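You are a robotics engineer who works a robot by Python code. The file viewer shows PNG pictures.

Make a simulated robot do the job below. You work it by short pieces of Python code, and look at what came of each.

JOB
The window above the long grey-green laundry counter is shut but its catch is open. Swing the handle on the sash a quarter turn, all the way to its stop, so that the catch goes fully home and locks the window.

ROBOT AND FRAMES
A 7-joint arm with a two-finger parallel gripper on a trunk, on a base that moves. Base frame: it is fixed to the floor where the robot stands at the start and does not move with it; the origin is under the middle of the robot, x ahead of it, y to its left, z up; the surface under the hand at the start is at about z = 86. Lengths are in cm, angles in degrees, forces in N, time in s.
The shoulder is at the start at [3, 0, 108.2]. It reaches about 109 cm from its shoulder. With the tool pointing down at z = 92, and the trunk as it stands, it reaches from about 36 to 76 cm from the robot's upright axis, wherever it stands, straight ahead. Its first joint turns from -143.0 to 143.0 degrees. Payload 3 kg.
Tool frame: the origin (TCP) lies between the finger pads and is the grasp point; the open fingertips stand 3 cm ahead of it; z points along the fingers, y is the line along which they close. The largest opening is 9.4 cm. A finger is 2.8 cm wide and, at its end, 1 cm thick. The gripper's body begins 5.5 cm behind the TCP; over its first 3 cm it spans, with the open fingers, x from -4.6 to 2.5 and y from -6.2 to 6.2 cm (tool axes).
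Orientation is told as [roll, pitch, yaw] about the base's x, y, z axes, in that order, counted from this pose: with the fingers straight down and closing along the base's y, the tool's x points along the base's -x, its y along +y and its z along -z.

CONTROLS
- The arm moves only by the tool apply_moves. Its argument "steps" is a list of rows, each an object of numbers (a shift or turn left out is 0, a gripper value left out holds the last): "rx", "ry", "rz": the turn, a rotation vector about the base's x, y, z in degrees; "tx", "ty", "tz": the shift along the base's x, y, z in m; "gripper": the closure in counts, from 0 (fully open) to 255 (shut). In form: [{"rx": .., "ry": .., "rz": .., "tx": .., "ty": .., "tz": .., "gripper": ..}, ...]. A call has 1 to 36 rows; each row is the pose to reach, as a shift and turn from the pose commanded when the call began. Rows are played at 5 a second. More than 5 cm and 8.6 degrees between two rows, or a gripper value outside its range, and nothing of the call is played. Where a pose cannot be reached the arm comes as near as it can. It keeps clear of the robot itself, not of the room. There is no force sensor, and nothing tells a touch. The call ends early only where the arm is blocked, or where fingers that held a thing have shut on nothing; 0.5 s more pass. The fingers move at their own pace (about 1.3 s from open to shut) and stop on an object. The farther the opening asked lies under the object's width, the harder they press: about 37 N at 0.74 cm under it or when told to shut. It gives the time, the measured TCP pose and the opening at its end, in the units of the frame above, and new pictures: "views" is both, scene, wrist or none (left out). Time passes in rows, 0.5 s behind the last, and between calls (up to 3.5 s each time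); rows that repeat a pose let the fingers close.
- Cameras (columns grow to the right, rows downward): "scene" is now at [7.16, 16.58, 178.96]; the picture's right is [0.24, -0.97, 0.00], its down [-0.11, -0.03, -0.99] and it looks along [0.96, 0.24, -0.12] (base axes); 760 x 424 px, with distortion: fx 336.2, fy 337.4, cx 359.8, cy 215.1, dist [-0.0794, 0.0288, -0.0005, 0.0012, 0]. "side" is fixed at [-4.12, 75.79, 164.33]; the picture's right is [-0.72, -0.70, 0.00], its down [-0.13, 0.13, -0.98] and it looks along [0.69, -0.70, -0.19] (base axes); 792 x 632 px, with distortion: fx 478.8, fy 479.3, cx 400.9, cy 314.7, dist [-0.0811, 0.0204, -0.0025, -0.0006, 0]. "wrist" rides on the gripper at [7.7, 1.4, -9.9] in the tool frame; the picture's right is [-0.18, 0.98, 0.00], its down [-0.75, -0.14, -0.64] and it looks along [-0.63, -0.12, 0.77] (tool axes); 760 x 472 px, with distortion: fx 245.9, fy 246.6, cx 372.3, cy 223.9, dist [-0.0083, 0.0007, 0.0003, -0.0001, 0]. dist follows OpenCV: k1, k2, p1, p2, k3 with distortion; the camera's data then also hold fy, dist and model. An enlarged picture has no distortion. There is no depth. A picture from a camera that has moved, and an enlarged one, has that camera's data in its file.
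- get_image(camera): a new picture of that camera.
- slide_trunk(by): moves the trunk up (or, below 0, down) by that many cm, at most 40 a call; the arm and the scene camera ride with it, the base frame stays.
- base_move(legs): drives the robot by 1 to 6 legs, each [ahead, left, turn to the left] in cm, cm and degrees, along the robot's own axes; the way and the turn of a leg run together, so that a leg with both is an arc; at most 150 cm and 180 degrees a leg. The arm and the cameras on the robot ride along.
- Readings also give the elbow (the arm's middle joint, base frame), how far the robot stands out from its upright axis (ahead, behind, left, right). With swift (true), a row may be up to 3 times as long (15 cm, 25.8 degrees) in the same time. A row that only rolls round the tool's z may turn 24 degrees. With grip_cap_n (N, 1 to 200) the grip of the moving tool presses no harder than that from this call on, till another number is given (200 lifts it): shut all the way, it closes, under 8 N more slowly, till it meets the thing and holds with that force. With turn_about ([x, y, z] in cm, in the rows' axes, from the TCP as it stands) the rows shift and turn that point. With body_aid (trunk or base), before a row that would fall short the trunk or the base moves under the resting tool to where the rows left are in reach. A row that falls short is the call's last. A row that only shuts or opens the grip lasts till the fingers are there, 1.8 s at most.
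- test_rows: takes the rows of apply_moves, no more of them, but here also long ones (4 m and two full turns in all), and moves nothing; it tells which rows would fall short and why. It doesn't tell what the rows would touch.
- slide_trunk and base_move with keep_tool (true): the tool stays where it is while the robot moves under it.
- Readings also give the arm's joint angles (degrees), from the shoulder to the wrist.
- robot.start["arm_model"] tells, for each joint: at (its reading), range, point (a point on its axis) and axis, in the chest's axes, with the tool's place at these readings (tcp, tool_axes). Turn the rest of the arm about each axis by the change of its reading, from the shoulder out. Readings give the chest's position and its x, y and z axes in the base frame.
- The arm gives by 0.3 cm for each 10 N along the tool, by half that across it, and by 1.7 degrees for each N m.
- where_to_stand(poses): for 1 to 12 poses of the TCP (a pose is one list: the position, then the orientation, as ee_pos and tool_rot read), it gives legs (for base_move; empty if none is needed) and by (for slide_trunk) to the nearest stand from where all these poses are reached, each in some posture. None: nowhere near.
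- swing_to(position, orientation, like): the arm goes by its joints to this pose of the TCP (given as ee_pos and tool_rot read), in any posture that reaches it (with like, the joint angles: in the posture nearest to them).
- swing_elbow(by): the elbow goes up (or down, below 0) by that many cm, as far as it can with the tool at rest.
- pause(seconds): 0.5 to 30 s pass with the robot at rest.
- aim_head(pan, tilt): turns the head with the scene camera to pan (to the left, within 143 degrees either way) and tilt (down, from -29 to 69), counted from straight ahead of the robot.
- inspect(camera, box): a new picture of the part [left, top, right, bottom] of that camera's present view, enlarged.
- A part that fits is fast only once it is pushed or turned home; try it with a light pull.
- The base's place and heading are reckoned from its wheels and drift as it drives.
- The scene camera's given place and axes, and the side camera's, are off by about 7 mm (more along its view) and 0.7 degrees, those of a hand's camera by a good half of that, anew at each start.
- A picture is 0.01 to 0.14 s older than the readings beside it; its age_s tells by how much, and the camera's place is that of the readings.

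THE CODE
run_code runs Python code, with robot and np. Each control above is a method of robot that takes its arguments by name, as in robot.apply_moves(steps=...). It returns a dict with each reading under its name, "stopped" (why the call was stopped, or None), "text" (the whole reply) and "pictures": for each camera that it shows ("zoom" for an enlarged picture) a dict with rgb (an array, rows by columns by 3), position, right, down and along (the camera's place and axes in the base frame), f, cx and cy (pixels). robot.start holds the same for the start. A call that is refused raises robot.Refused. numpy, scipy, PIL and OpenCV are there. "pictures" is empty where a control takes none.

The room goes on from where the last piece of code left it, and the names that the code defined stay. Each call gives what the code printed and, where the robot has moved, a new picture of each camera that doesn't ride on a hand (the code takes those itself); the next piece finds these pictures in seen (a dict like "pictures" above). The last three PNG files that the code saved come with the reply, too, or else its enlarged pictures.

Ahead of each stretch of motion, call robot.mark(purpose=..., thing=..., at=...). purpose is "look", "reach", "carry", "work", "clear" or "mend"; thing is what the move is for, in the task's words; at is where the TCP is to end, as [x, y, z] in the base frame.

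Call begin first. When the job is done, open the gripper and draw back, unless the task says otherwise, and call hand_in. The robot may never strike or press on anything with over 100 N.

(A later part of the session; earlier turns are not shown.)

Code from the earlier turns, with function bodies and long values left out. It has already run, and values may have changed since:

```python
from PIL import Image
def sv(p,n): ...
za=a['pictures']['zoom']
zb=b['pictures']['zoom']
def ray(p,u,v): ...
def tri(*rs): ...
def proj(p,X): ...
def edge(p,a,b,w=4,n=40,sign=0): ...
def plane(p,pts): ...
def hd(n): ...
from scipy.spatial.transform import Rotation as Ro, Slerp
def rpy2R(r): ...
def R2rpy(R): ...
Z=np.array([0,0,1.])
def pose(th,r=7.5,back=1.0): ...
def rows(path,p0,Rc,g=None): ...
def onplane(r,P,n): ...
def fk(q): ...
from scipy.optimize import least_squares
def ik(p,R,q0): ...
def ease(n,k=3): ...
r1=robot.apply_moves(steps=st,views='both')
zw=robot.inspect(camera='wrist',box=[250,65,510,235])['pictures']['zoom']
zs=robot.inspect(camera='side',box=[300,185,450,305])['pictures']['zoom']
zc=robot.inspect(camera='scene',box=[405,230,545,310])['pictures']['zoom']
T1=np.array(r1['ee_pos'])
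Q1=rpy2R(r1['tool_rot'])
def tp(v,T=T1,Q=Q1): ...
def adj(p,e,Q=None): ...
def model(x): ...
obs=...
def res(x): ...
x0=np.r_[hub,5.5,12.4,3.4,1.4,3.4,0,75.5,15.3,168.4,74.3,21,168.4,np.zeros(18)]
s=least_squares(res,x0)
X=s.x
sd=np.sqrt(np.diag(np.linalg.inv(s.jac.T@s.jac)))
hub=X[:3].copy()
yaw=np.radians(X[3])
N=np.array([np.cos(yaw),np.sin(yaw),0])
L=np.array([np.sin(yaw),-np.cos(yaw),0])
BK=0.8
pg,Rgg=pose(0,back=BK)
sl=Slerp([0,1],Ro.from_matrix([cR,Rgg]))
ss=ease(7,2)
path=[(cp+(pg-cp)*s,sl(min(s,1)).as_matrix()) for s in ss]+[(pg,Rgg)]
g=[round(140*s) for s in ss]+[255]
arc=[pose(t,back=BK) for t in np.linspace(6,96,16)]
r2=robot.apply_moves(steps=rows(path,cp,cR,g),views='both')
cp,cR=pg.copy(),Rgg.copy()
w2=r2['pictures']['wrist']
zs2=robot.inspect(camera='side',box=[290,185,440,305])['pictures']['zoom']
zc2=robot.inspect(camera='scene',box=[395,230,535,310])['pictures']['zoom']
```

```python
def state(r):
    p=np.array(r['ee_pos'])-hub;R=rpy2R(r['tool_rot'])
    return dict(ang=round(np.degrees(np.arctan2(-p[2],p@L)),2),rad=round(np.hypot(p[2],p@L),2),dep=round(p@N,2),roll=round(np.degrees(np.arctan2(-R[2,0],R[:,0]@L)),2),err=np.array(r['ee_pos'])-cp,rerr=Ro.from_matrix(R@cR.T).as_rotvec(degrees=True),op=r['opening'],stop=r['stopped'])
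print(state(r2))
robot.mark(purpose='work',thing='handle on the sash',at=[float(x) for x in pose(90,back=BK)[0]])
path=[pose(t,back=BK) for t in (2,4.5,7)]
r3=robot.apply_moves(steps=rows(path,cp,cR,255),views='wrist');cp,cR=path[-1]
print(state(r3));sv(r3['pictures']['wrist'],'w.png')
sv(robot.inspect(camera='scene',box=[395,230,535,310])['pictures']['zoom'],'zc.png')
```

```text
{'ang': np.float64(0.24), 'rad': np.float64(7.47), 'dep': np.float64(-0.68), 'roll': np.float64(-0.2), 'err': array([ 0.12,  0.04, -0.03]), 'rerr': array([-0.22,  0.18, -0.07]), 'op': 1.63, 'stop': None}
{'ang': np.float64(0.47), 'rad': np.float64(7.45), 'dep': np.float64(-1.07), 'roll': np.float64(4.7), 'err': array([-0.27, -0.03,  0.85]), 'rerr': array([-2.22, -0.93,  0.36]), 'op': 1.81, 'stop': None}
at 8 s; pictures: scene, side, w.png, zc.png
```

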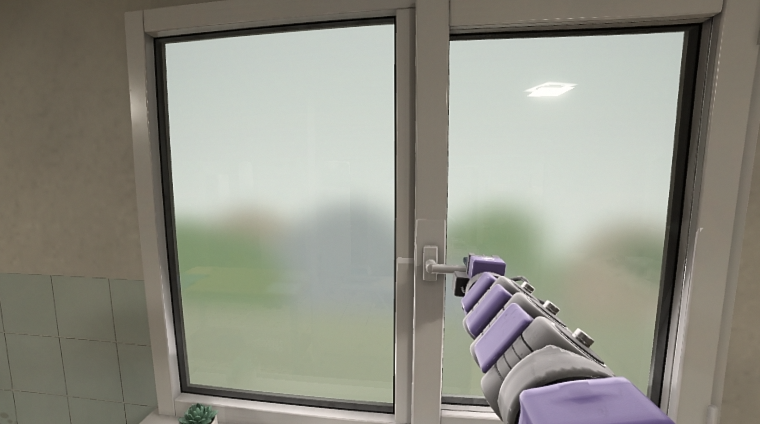

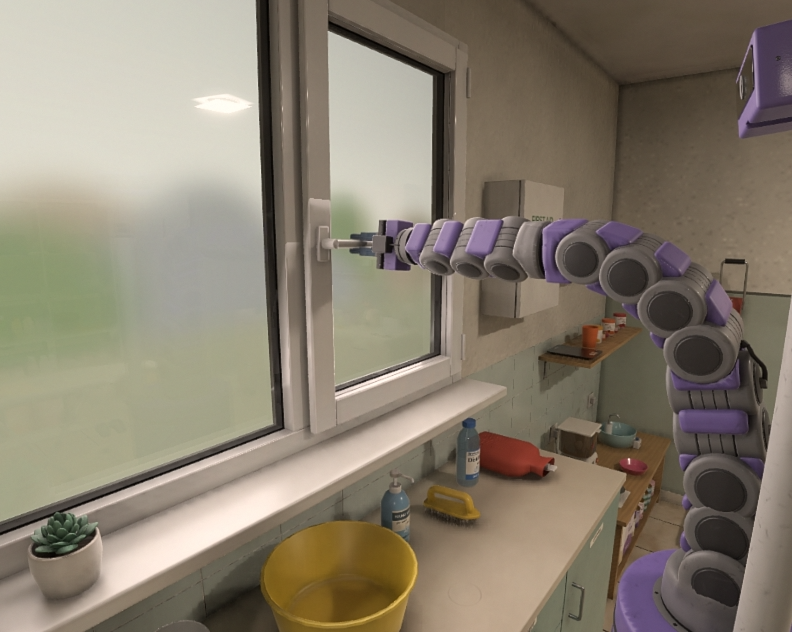

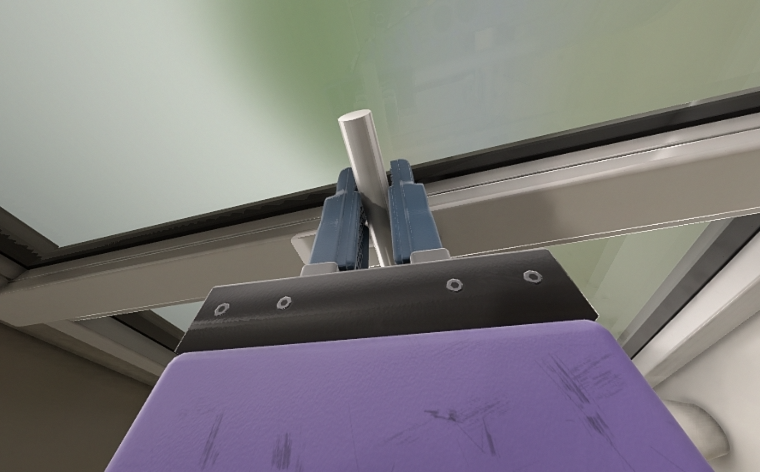

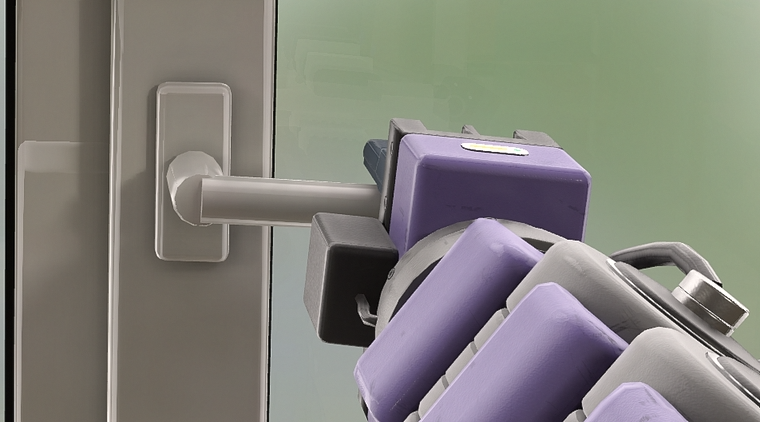

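```python
print(r3['text'])
zs3=robot.inspect(camera='side',box=[270,190,402,295])['pictures']['zoom'];sv(zs3,'zs.png');sv(zb,'zb.png')
arc=[pose(t,back=BK-0.3) for t in np.linspace(0,-96,17)]
print(robot.test_rows(steps=rows(arc+[pose(-92,back=13)],cp,cR))['text'])
q=np.array(r2['joint angles'])
for p,R in arc+[pose(-92,back=13)]:
    q,e=ik(p,R,q);print(p,q.round(0),round(e,2),fk(q)[2][3])
```

```text
time_s: 8.3
ee_pos: [70.72, 10.46, 161.58]
tool_rot: [-90.7, -4.7, 96.1]
opening: 1.81
joint angles: [-0.7, 4.6, -6.9, 19.1, -41.0, -0.9, -31.0]
elbow: [24.79, 6.41, 161.36]
joints allow a turn about the tool's z of: [360.0, -220.0]
trunk travel left (down, up): [-17.4, 21.6]
robot x, y, heading: [-0.08, -0.32, -0.1]
stands out: [73.8, 29.3, 26.7, 26.8]
chest position: [-0.1, 0.01, 116.79]
chest axes: [[1.0, 0.0, 0.0004], [0.0, 1.0, 0.0], [-0.0004, 0.0, 1.0]]
head pan, tilt: [13.7, 6.6]
every row is in reach
[ 71.29  10.47 161.64] [-16.   2.   4.  17. -39.   5. -61.] 0.07 [ 26.15   4.17 158.18]
[ 71.29  10.51 162.43] [-18.   2.   6.  17. -38.   6. -71.] 0.02 [ 26.35   4.01 157.97]
[ 71.27  10.63 163.2 ] [-19.   2.   7.  16. -37.   7. -81.] 0.02 [ 26.54   4.07 157.76]
[ 71.25  10.83 163.96] [-20.   2.   7.  15. -35.   7. -90.] 0.01 [ 26.75   4.28 157.56]
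[ 71.23  11.11 164.69] [-21.   2.   7.  15. -33.   8. -98.] 0.01 [ 26.97   4.6  157.35]
[ 71.19  11.47 165.39] [ -22.    3.    7.   14.  -32.    9. -106.] 0.01 [ 27.22   5.   157.13]
[ 71.15  11.89 166.05] [ -22.    3.    7.   13.  -30.    9. -113.] 0.01 [ 27.49   5.46 156.9 ]
[ 71.1   12.39 166.66] [ -22.    3.    6.   12.  -28.   10. -120.] 0.01 [ 27.79   5.95 156.64]
[ 71.04  12.94 167.21] [ -22.    4.    6.   12.  -26.   11. -127.] 0.01 [ 28.12   6.46 156.35]
[ 70.98  13.54 167.71] [ -21.    4.    5.   11.  -25.   11. -133.] 0.01 [ 28.48   6.99 156.01]
[ 70.92  14.2  168.14] [ -21.    4.    4.   10.  -23.   12. -139.] 0.01 [ 28.87   7.51 155.62]
[ 70.85  14.9  168.49] [ -21.    5.    3.    9.  -22.   13. -144.] 0.01 [ 29.31   8.02 155.17]
[ 70.78  15.63 168.77] [ -20.    5.    2.    9.  -21.   14. -150.] 0.01 [ 29.8    8.52 154.63]
[ 70.7   16.38 168.98] [ -19.    6.    1.    8.  -19.   14. -155.] 0.02 [ 30.37   9.   153.99]
[ 70.63  17.15 169.1 ] [ -19.    7.   -0.    7.  -18.   15. -161.] 0.03 [ 31.07   9.48 153.15]
[ 70.55  17.93 169.14] [ -18.    7.   -1.    6.  -18.   16. -166.] 0.1 [ 31.71   9.97 152.3 ]
[ 70.47  18.71 169.1 ] [ -19.    7.   -1.    5.  -18.   16. -172.] 0.2 [ 31.86  10.46 151.95]
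[ 58.08  16.96 169.14] [ -10.   13.   -7.  -10.  -13.   31. -172.] 0.04 [ 37.36  10.34 143.34]
at 8 s; pictures: scene, side, zs.png, zb.png
```

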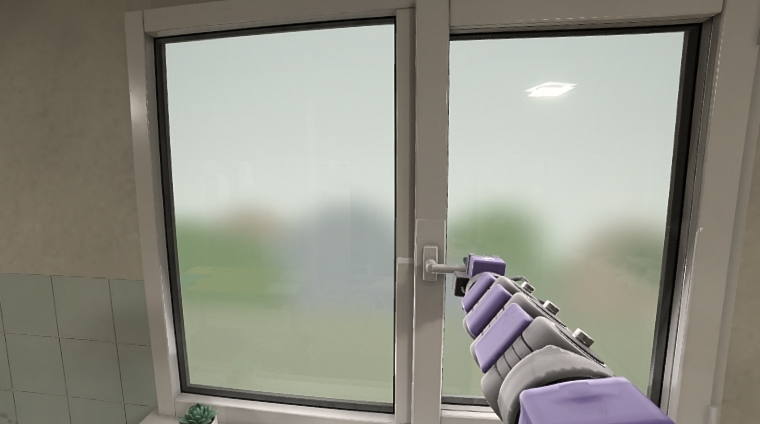

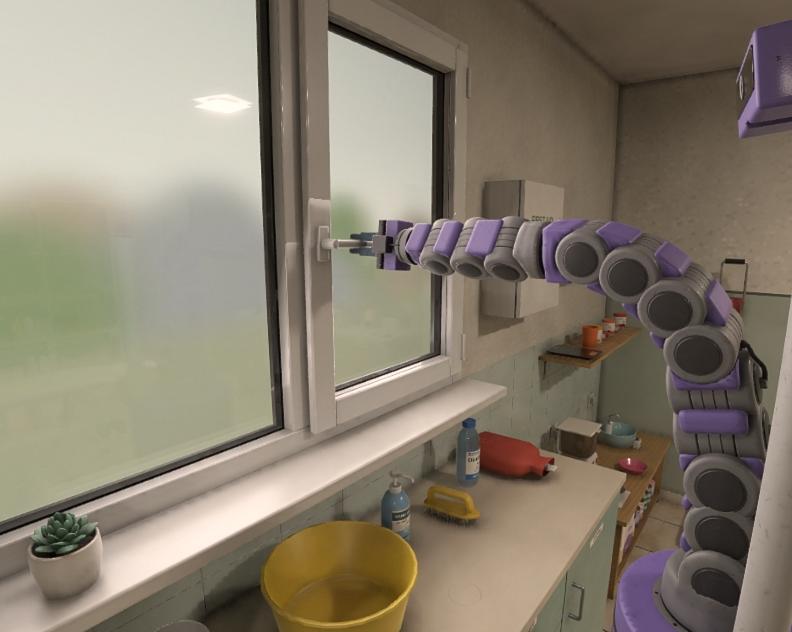

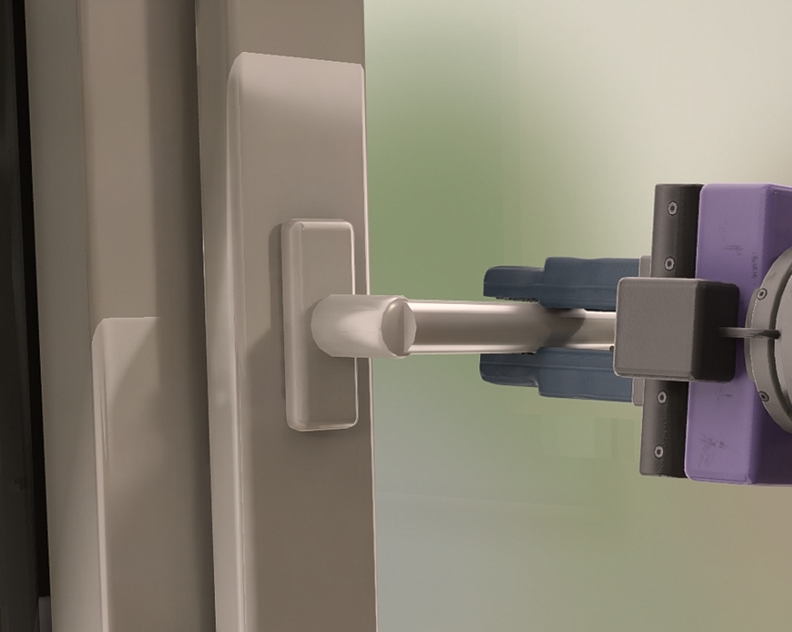

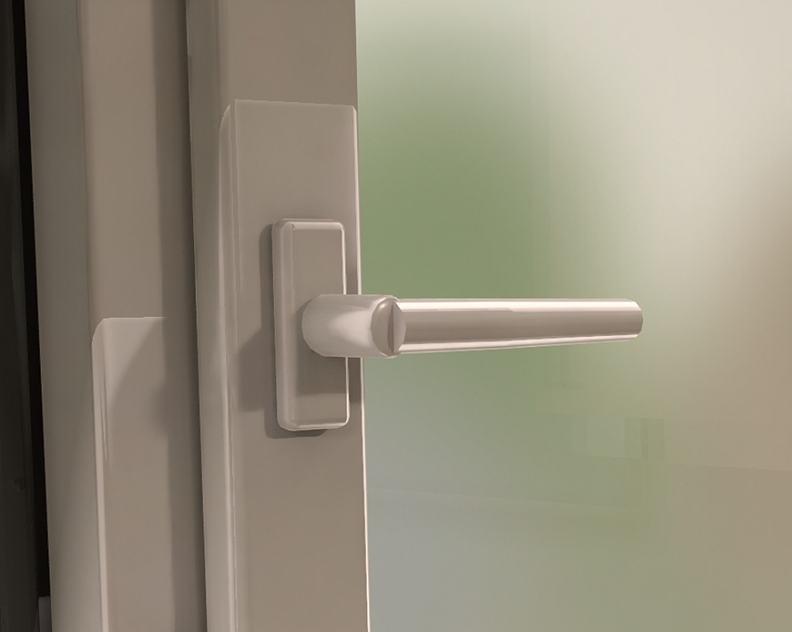

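```python
BK2=BK-0.15
robot.mark(purpose='work',thing='handle on the sash',at=[float(x) for x in pose(-90,back=BK2)[0]])
path=[pose(3.5,back=BK),pose(0,back=BK2),pose(-3,back=BK2),pose(-6,back=BK2)]
r4=robot.apply_moves(steps=rows(path,cp,cR,255),views='wrist');cp,cR=path[-1]
print(state(r4));print(r4['text']);sv(r4['pictures']['wrist'],'w.png')
sv(robot.inspect(camera='scene',box=[395,230,535,310])['pictures']['zoom'],'zc.png')
sv(robot.inspect(camera='side',box=[270,190,402,295])['pictures']['zoom'],'zs.png')
```

```text
{'ang': np.float64(-0.3), 'rad': np.float64(7.3), 'dep': np.float64(-0.71), 'roll': np.float64(-3.8), 'err': array([-0.08,  0.16, -0.75]), 'rerr': array([ 2.05,  1.61, -0.09]), 'op': 1.85, 'stop': None}
time_s: 9.6
ee_pos: [71.06, 10.65, 161.68]
tool_rot: [-88.6, 3.8, 95.7]
opening: 1.85
joint angles: [-7.2, 4.9, -2.2, 18.6, -49.7, 1.2, -39.6]
elbow: [24.91, 4.82, 162.09]
joints allow a turn about the tool's z of: [320.0, -150.0]
trunk travel left (down, up): [-17.4, 21.6]
robot x, y, heading: [-0.08, -0.32, -0.1]
stands out: [74.2, 29.2, 26.7, 26.8]
chest position: [0.31, 0.17, 116.78]
chest axes: [[1.0, 0.0001, -0.0021], [-0.0001, 1.0, -0.0023], [0.0021, 0.0023, 1.0]]
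head pan, tilt: [13.7, 6.6]
at 10 s; pictures: scene, side, w.png, zc.png, zs.png
```

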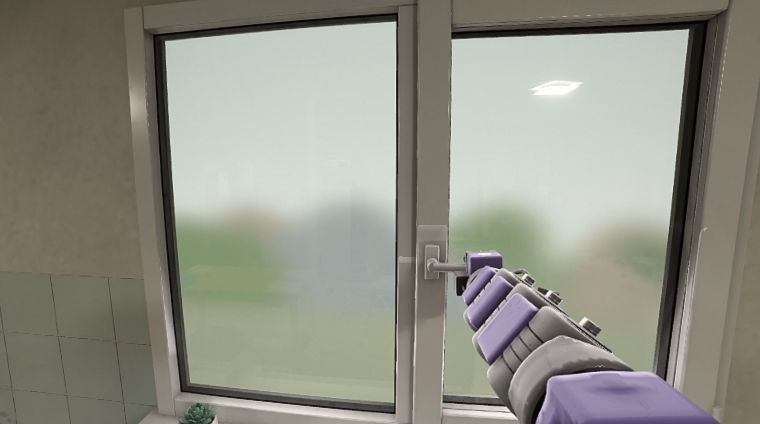

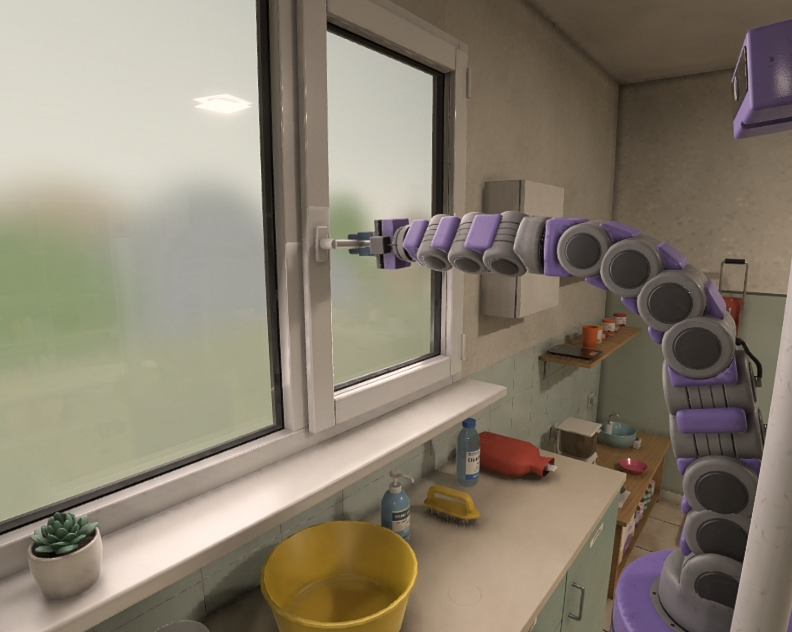

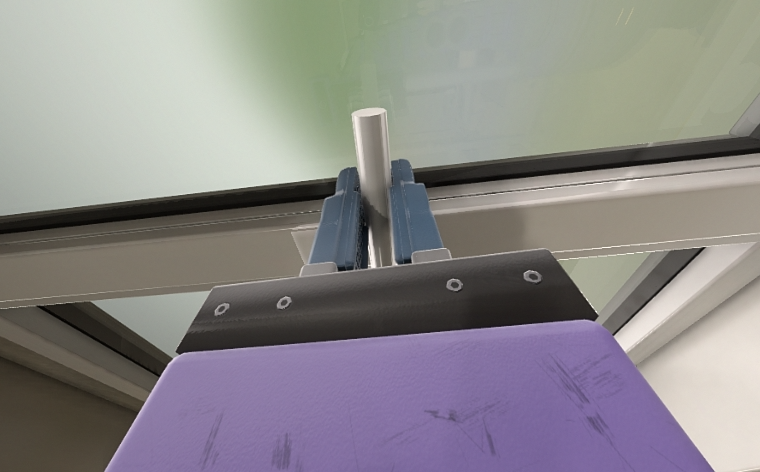

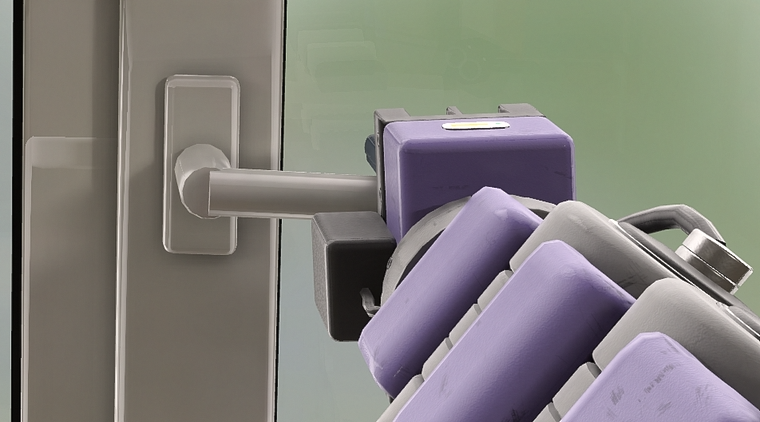

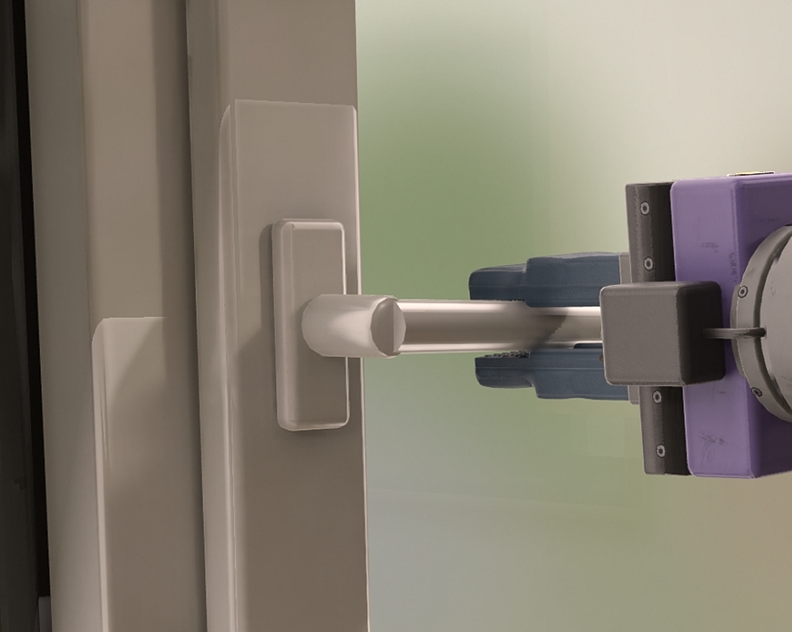

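```python
Ec,Es,Ew=X[15:21],X[21:27],X[27:33]
zc4=robot.inspect(camera='scene',box=[395,230,535,310])['pictures']['zoom']
zs4=robot.inspect(camera='side',box=[270,190,402,295])['pictures']['zoom']
def lang(p,E,a,b,w=5,sign=0):
    p=adj(p,E);n,r=plane(p,edge(p,a,b,w=w,sign=sign));d=np.cross(n,N);d/=np.linalg.norm(d)
    if d@(L-Z)<0:d=-d
    return round(float(np.degrees(np.arctan2(-d[2],d@L))),2),round(r,2)
print('start scene',lang(za,Ec,(350,221),(580,227)),lang(za,Ec,(350,263),(580,264)))
print('r1 scene',lang(zc,Ec,(230,172),(390,177)),lang(zc,Ec,(230,219),(390,220)))
print('r2 scene',lang(zc2,Ec,(282,172),(372,176)))
print('r4 scene',lang(zc4,Ec,(288,172),(372,176)))
print('start side',lang(zb,Es,(410,298),(630,299)),lang(zb,Es,(410,354),(630,338)))
print('r2 side',lang(zs2,Es,(258,287),(350,288),w=3),lang(zs2,Es,(258,335),(350,330),w=3))
print('r3 side',lang(zs3,Es,(420,300),(535,303),w=3),lang(zs3,Es,(420,355),(530,352),w=3))
print('r4 side',lang(zs4,Es,(410,299),(520,302),w=3),lang(zs4,Es,(410,354),(520,351),w=3))
for r in (r1,r2,r3,r4):
    a,B,_=fk(r['joint angles']);print(a,r['ee_pos'],R2rpy(B),r['tool_rot'])
im=np.vstack([np.asarray(z['rgb'])[270:390,300:660] for z in (zb,zs3,zs4)])
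Image.fromarray(im.astype(np.uint8)).resize((1080,1080),Image.LANCZOS).save('cmp.png')
```

```text
start scene (0.22, 0.13) (-1.52, 0.06)
r1 scene (0.44, 2.29) (-1.11, 0.1)
r2 scene (2.79, 2.02)
r4 scene (1.23, 0.07)
start side (1.0, 0.05) (-1.35, 1.02)
r2 side (-1.09, 0.67) (1.74, 0.85)
r3 side (0.07, 1.16) (1.24, 0.07)
r4 side (-0.17, 0.88) (1.21, 0.21)
[ 66.23   3.73 156.42] [61.01, 9.3, 160.99] [-90.02  -0.01  95.59] [-89.7, 0.0, 95.5]
[ 75.74   6.53 153.23] [71.11, 10.48, 161.61] [-89.86   0.19  95.55] [-89.8, 0.2, 95.6]
[ 75.52   5.61 153.23] [70.72, 10.46, 161.58] [-91.    -4.6   96.19] [-90.7, -4.7, 96.1]
[ 75.76   7.79 153.17] [71.06, 10.65, 161.68] [-88.74   3.56  95.55] [-88.6, 3.8, 95.7]
at 10 s; pictures: cmp.png
```

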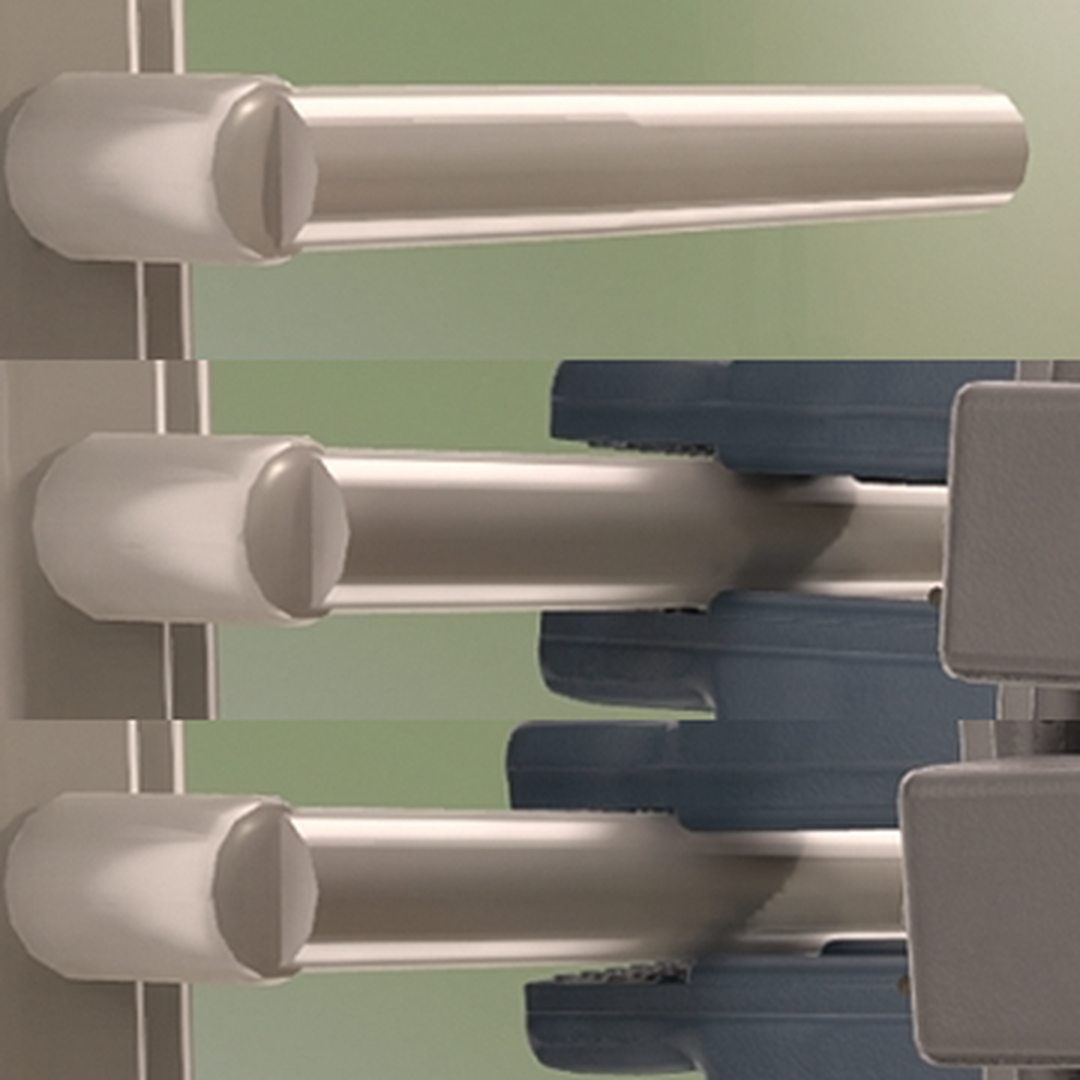

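```python
BK3=BK-0.6
robot.mark(purpose='work',thing='handle on the sash',at=[float(x) for x in pose(90,back=BK3)[0]])
path=[pose(-2,back=BK2),pose(2,back=BK2-.1),pose(5.5,back=BK2-.3),pose(8.5,back=BK3),pose(11,back=BK3)]
r5=robot.apply_moves(steps=rows(path,cp,cR,255),views='wrist');cp,cR=path[-1]
print(state(r5));print(r5['text']);sv(r5['pictures']['wrist'],'w.png')
zc5=robot.inspect(camera='scene',box=[395,230,535,310])['pictures']['zoom'];sv(zc5,'zc.png')
zs5=robot.inspect(camera='side',box=[270,190,402,295])['pictures']['zoom'];sv(zs5,'zs.png')
```

```text
{'ang': np.float64(3.91), 'rad': np.float64(7.35), 'dep': np.float64(-0.71), 'roll': np.float64(8.8), 'err': array([-0.51, -0.03,  0.93]), 'rerr': array([-2.09, -1.21,  0.36]), 'op': 1.83, 'stop': None}
time_s: 10.8
ee_pos: [71.06, 10.61, 161.14]
tool_rot: [-91.0, -8.8, 96.2]
opening: 1.83
joint angles: [0.8, 4.9, -8.0, 19.0, -38.0, -1.2, -27.8]
elbow: [25.35, 6.62, 161.0]
joints allow a turn about the tool's z of: [360.0, -230.0]
trunk travel left (down, up): [-17.4, 21.6]
robot x, y, heading: [-0.09, -0.32, -0.1]
stands out: [74.2, 29.4, 26.7, 26.8]
chest position: [-0.06, -0.06, 116.8]
chest axes: [[1.0, 0.0, 0.0012], [0.0, 1.0, -0.0004], [-0.0012, 0.0004, 1.0]]
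head pan, tilt: [13.7, 6.6]
at 11 s; pictures: scene, side, w.png, zc.png, zs.png
```

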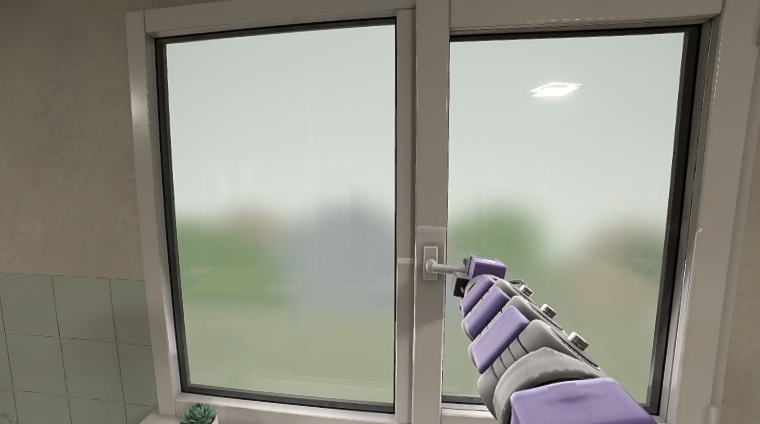

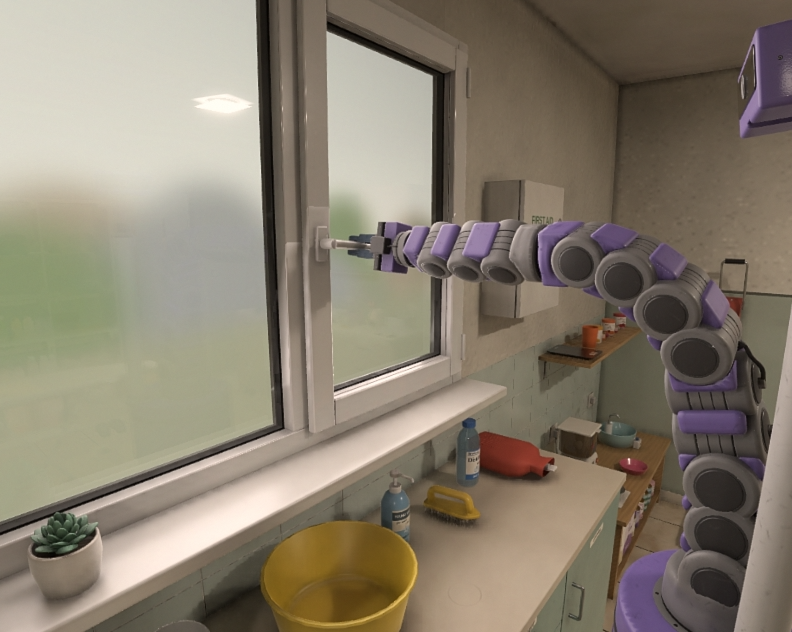

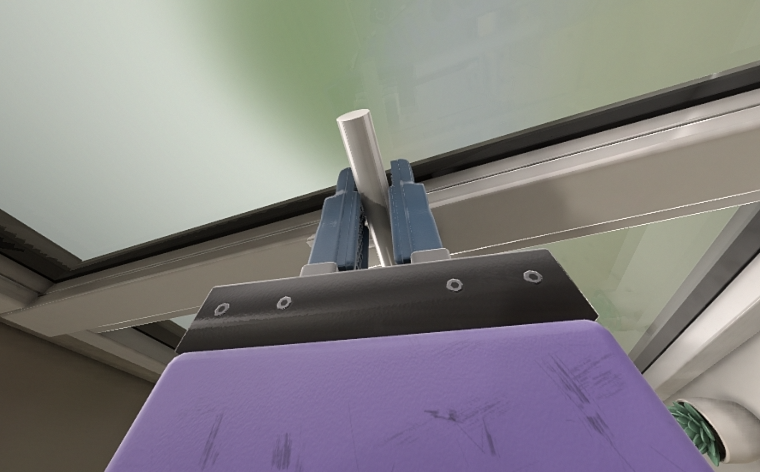

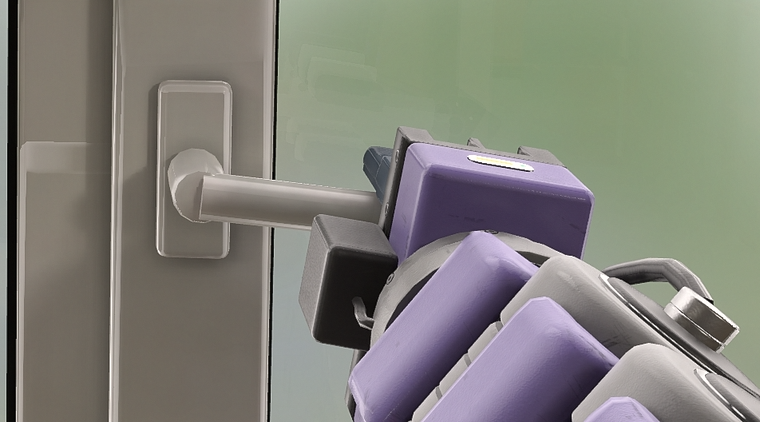

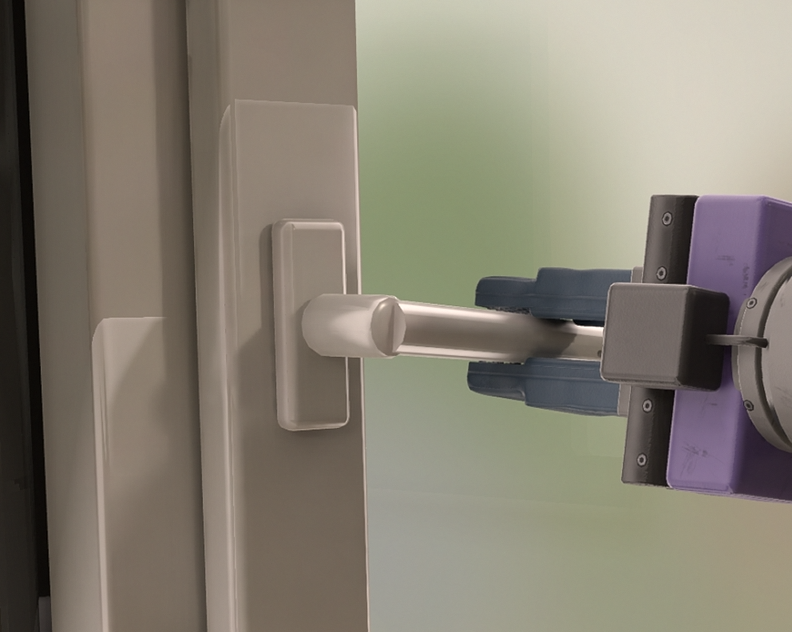

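```python
cur=11
def turn(to,step=4,back=None,r=7.5,views='none'):
    global cp,cR,cur
    n=int(np.ceil(abs(to-cur)/step))
    path=[pose(t,r=r,back=BK3 if back is None else back) for t in np.linspace(cur,to,n+1)[1:]]
    rr=robot.apply_moves(steps=rows(path,cp,cR,255),views=views);cp,cR=path[-1];cur=to
    s=state(rr);print(to,s,rr['chest position'],rr['robot x, y, heading']);return rr,s
r6,s=turn(31)
if 31-s['ang']<8.3 and not r6['stopped']:
    r6,s=turn(56)
print(r6['text'])
sv(robot.get_image(camera='wrist')['pictures']['wrist'],'w.png')
zc6=robot.inspect(camera='scene',box=[380,230,540,320])['pictures']['zoom'];sv(zc6,'zc.png')
zs6=robot.inspect(camera='side',box=[270,200,402,305])['pictures']['zoom'];sv(zs6,'zs.png')
```

```text
31 {'ang': np.float64(22.54), 'rad': np.float64(7.21), 'dep': np.float64(-0.7), 'roll': np.float64(28.8), 'err': array([-0.47, -0.27,  1.1 ]), 'rerr': array([-2.1 , -1.09,  0.03]), 'op': 1.9, 'stop': None} [-0.0, -0.06, 116.77] [-0.08, -0.32, -0.1]
time_s: 12.2
ee_pos: [71.01, 11.29, 158.88]
tool_rot: [-91.0, -28.8, 96.2]
opening: 1.9
joint angles: [3.8, 4.5, -12.0, 20.1, -22.2, -2.5, -15.8]
elbow: [25.35, 8.9, 159.8]
joints allow a turn about the tool's z of: [350.0, -240.0]
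trunk travel left (down, up): [-17.4, 21.6]
robot x, y, heading: [-0.08, -0.32, -0.1]
stands out: [74.2, 29.4, 26.7, 26.8]
chest position: [-0.0, -0.06, 116.77]
chest axes: [[1.0, -0.0001, 0.0009], [0.0001, 1.0, 0.0012], [-0.0009, -0.0012, 1.0]]
head pan, tilt: [13.7, 6.6]
at 12 s; pictures: scene, side, w.png, zc.png, zs.png
```

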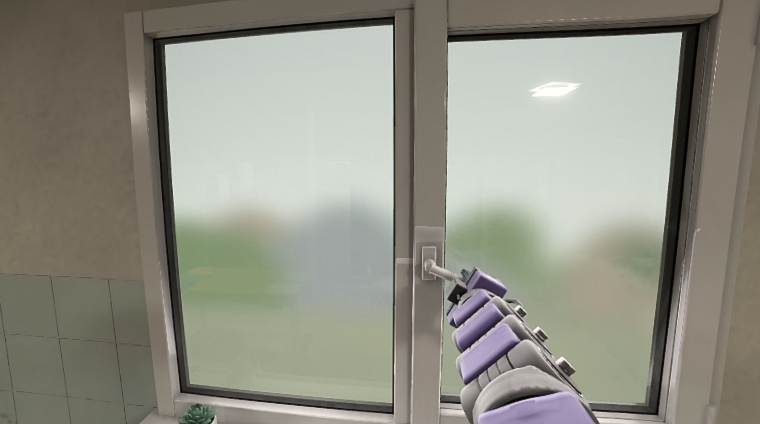

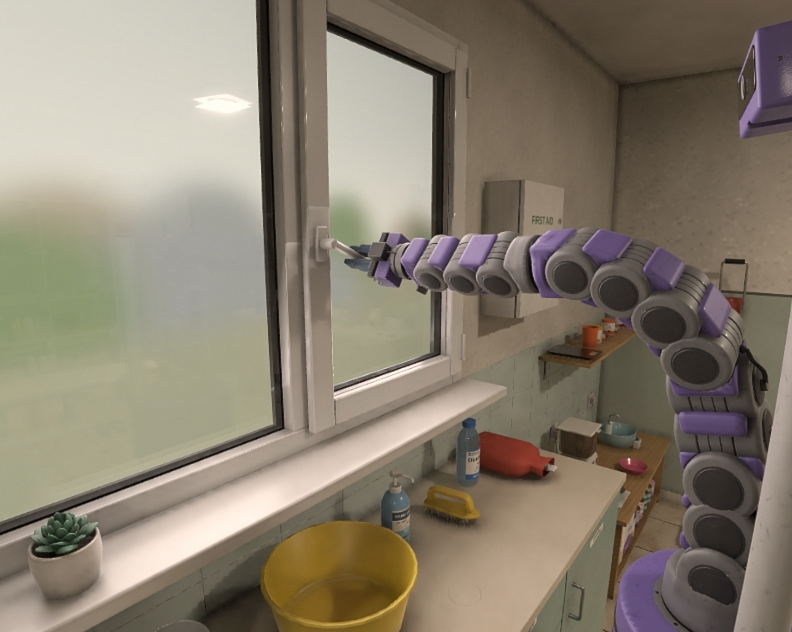

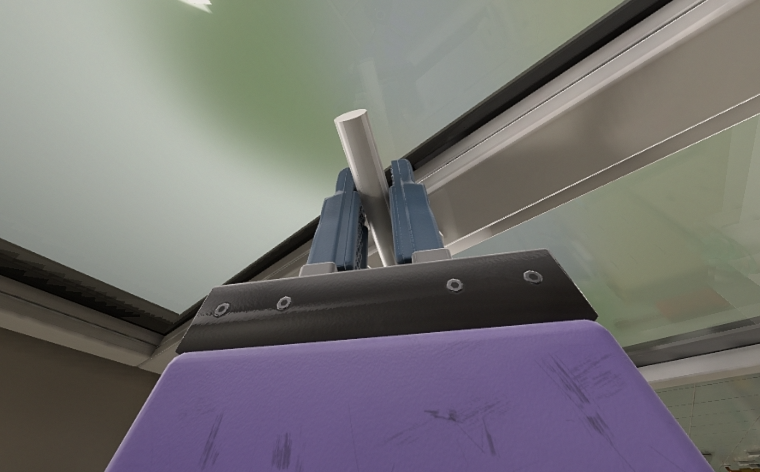

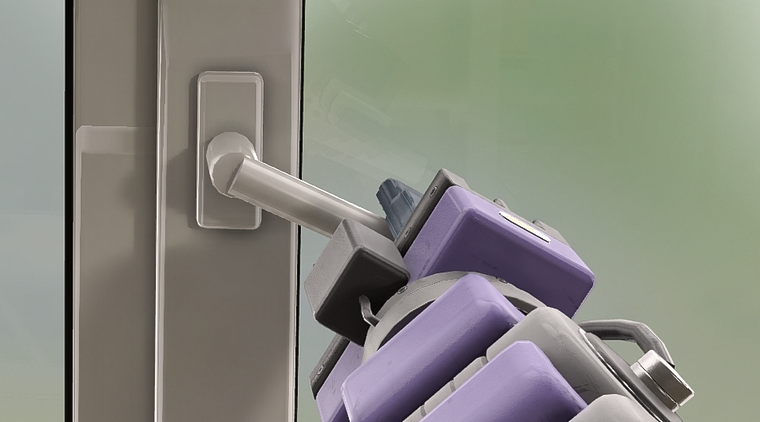

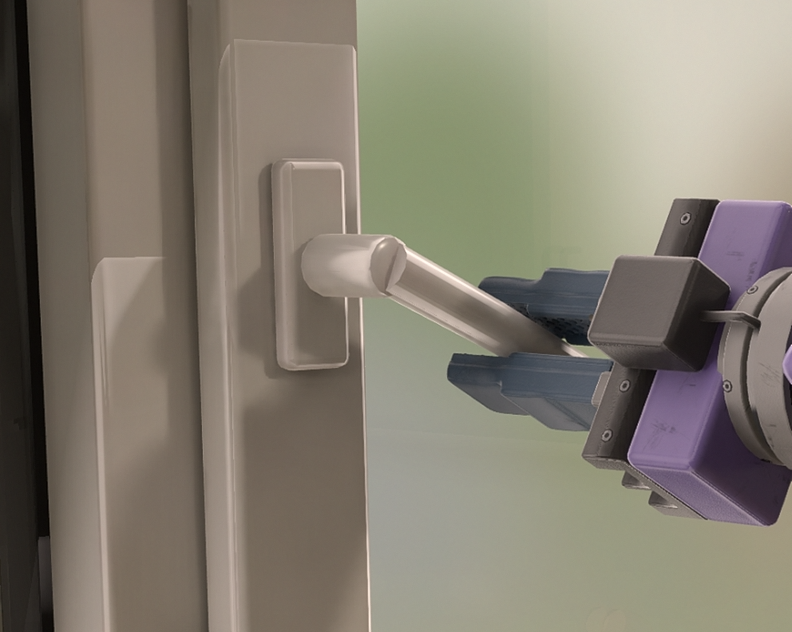

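```python
for to,lim in ((52,9.8),(70,10.5),(84,11)):
    r7,s=turn(to)
    if to-s['ang']>lim or r7['stopped']: break
print(r7['text'])
sv(robot.get_image(camera='wrist')['pictures']['wrist'],'w.png')
zc7=robot.inspect(camera='scene',box=[360,235,520,325])['pictures']['zoom'];sv(zc7,'zc.png')
zs7=robot.inspect(camera='side',box=[270,210,402,315])['pictures']['zoom'];sv(zs7,'zs.png')
```

```text
52 {'ang': np.float64(43.02), 'rad': np.float64(7.17), 'dep': np.float64(-0.67), 'roll': np.float64(49.91), 'err': array([-0.4 , -0.67,  1.02]), 'rerr': array([-1.97, -1.29, -0.19]), 'op': 1.89, 'stop': None} [-0.13, -0.3, 116.63] [-0.08, -0.32, -0.1]
70 {'ang': np.float64(60.48), 'rad': np.float64(7.18), 'dep': np.float64(-0.8), 'roll': np.float64(68.01), 'err': array([-0.5 , -1.03,  0.8 ]), 'rerr': array([-1.9 , -0.97, -0.33]), 'op': 1.95, 'stop': None} [0.02, -0.57, 116.75] [-0.08, -0.32, -0.1]
84 {'ang': np.float64(74.96), 'rad': np.float64(7.24), 'dep': np.float64(-0.73), 'roll': np.float64(81.81), 'err': array([-0.41, -1.14,  0.47]), 'rerr': array([-2.14, -0.6 , -0.65]), 'op': 1.98, 'stop': None} [-0.16, -0.56, 116.74] [-0.08, -0.33, -0.1]
time_s: 16.1
ee_pos: [70.51, 16.04, 154.65]
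tool_rot: [-92.8, -81.8, 97.8]
opening: 1.98
joint angles: [1.6, 4.5, -17.5, 20.8, 15.9, -2.9, 9.8]
elbow: [24.95, 13.91, 157.4]
joints allow a turn about the tool's z of: [280.0, -290.0]
trunk travel left (down, up): [-17.4, 21.6]
robot x, y, heading: [-0.08, -0.33, -0.1]
stands out: [73.7, 29.6, 26.7, 26.8]
chest position: [-0.16, -0.56, 116.74]
chest axes: [[1.0, -0.0002, 0.0008], [0.0002, 1.0, 0.006], [-0.0008, -0.006, 1.0]]
head pan, tilt: [13.7, 6.6]
at 16 s; pictures: scene, side, w.png, zc.png, zs.png
```

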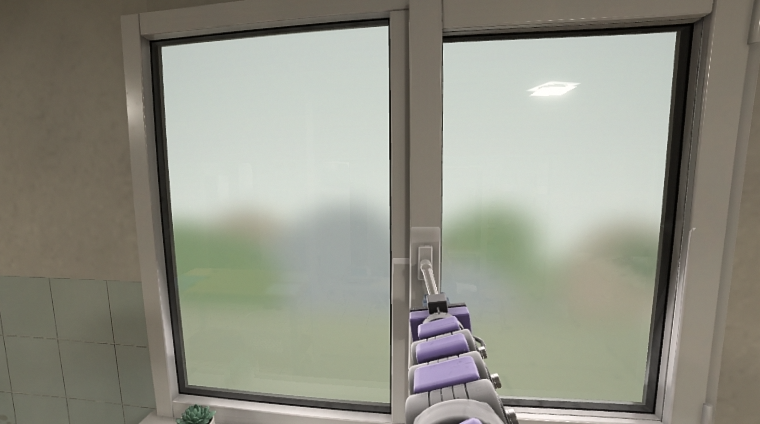

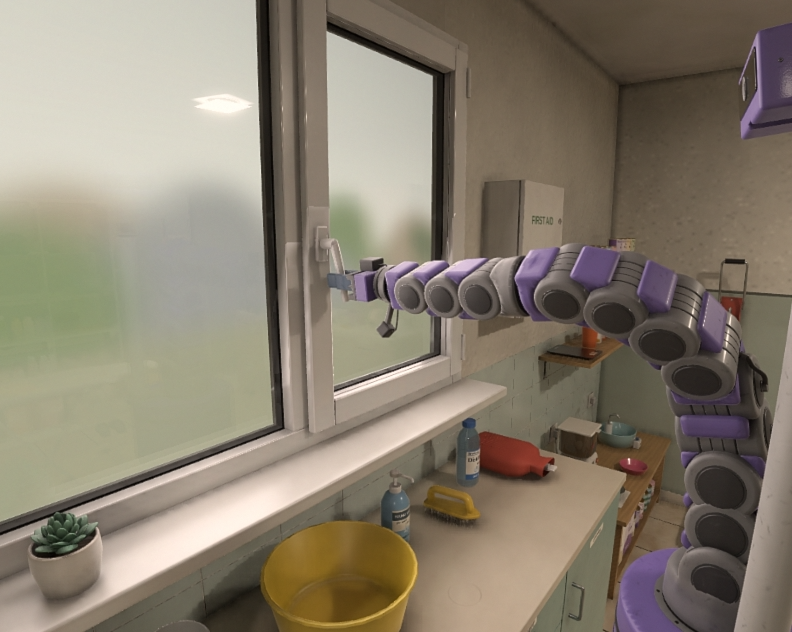

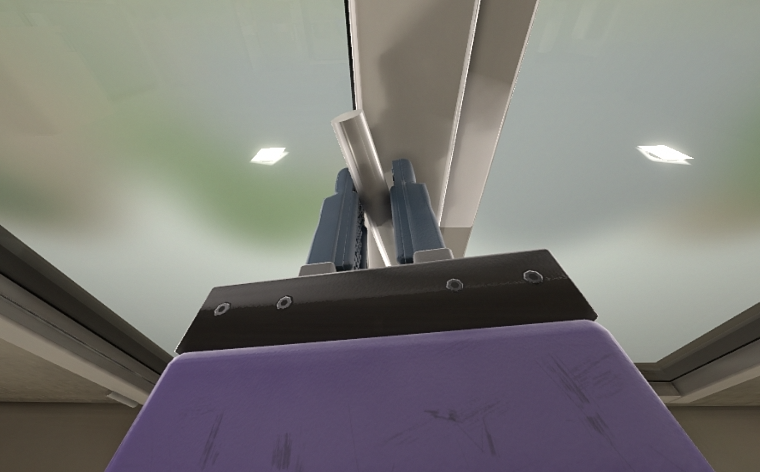

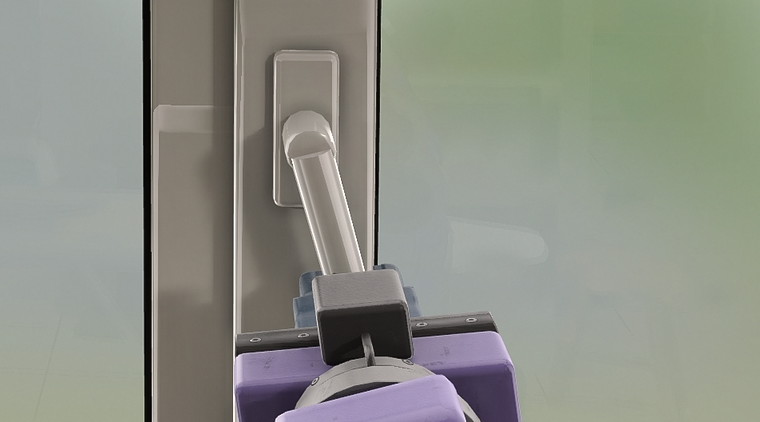

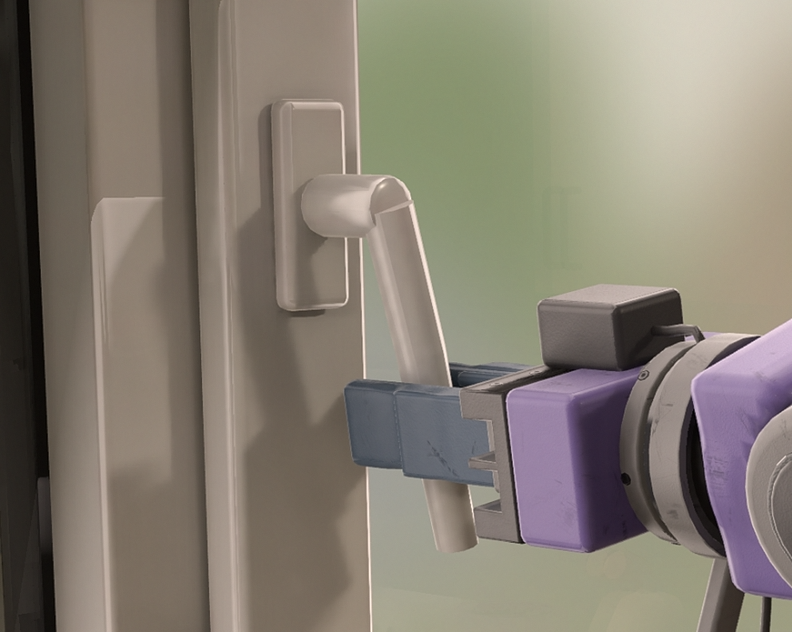

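```python
def pose2(t,ro): return pose(t,r=7.4,back=BK3)[0],pose(ro)[1]
path=[pose2(t,ro) for t,ro in ((88,87.5),(92,91),(96,94),(99.5,96.5),(102.5,98),(104.5,99))]
r8=robot.apply_moves(steps=rows(path,cp,cR,255),views='wrist');cp,cR=path[-1];cur=104.5
print(state(r8));print(r8['text'])
sv(r8['pictures']['wrist'],'w.png')
zc8=robot.inspect(camera='scene',box=[350,235,510,325])['pictures']['zoom'];sv(zc8,'zc.png')
zs8=robot.inspect(camera='side',box=[270,210,402,315])['pictures']['zoom'];sv(zs8,'zs.png')
```

```text
{'ang': np.float64(89.89), 'rad': np.float64(7.09), 'dep': np.float64(-0.68), 'roll': np.float64(96.89), 'err': array([-0.29, -1.91,  0.07]), 'rerr': array([-2.13,  0.16, -0.74]), 'op': 1.97, 'stop': None}
time_s: 17.6
ee_pos: [70.37, 17.9, 154.55]
tool_rot: [87.0, -83.1, -82.1]
opening: 1.97
joint angles: [3.7, 4.4, -21.1, 19.7, 29.0, -1.5, 18.2]
elbow: [24.63, 15.98, 156.19]
joints allow a turn about the tool's z of: [270.0, -330.0]
trunk travel left (down, up): [-17.4, 21.6]
robot x, y, heading: [-0.08, -0.34, -0.1]
stands out: [73.6, 29.7, 26.7, 26.9]
chest position: [0.14, -1.14, 116.71]
chest axes: [[1.0, -0.0003, 0.0001], [0.0003, 0.9999, 0.01], [-0.0001, -0.01, 0.9999]]
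head pan, tilt: [13.7, 6.6]
at 18 s; pictures: scene, side, w.png, zc.png, zs.png
```

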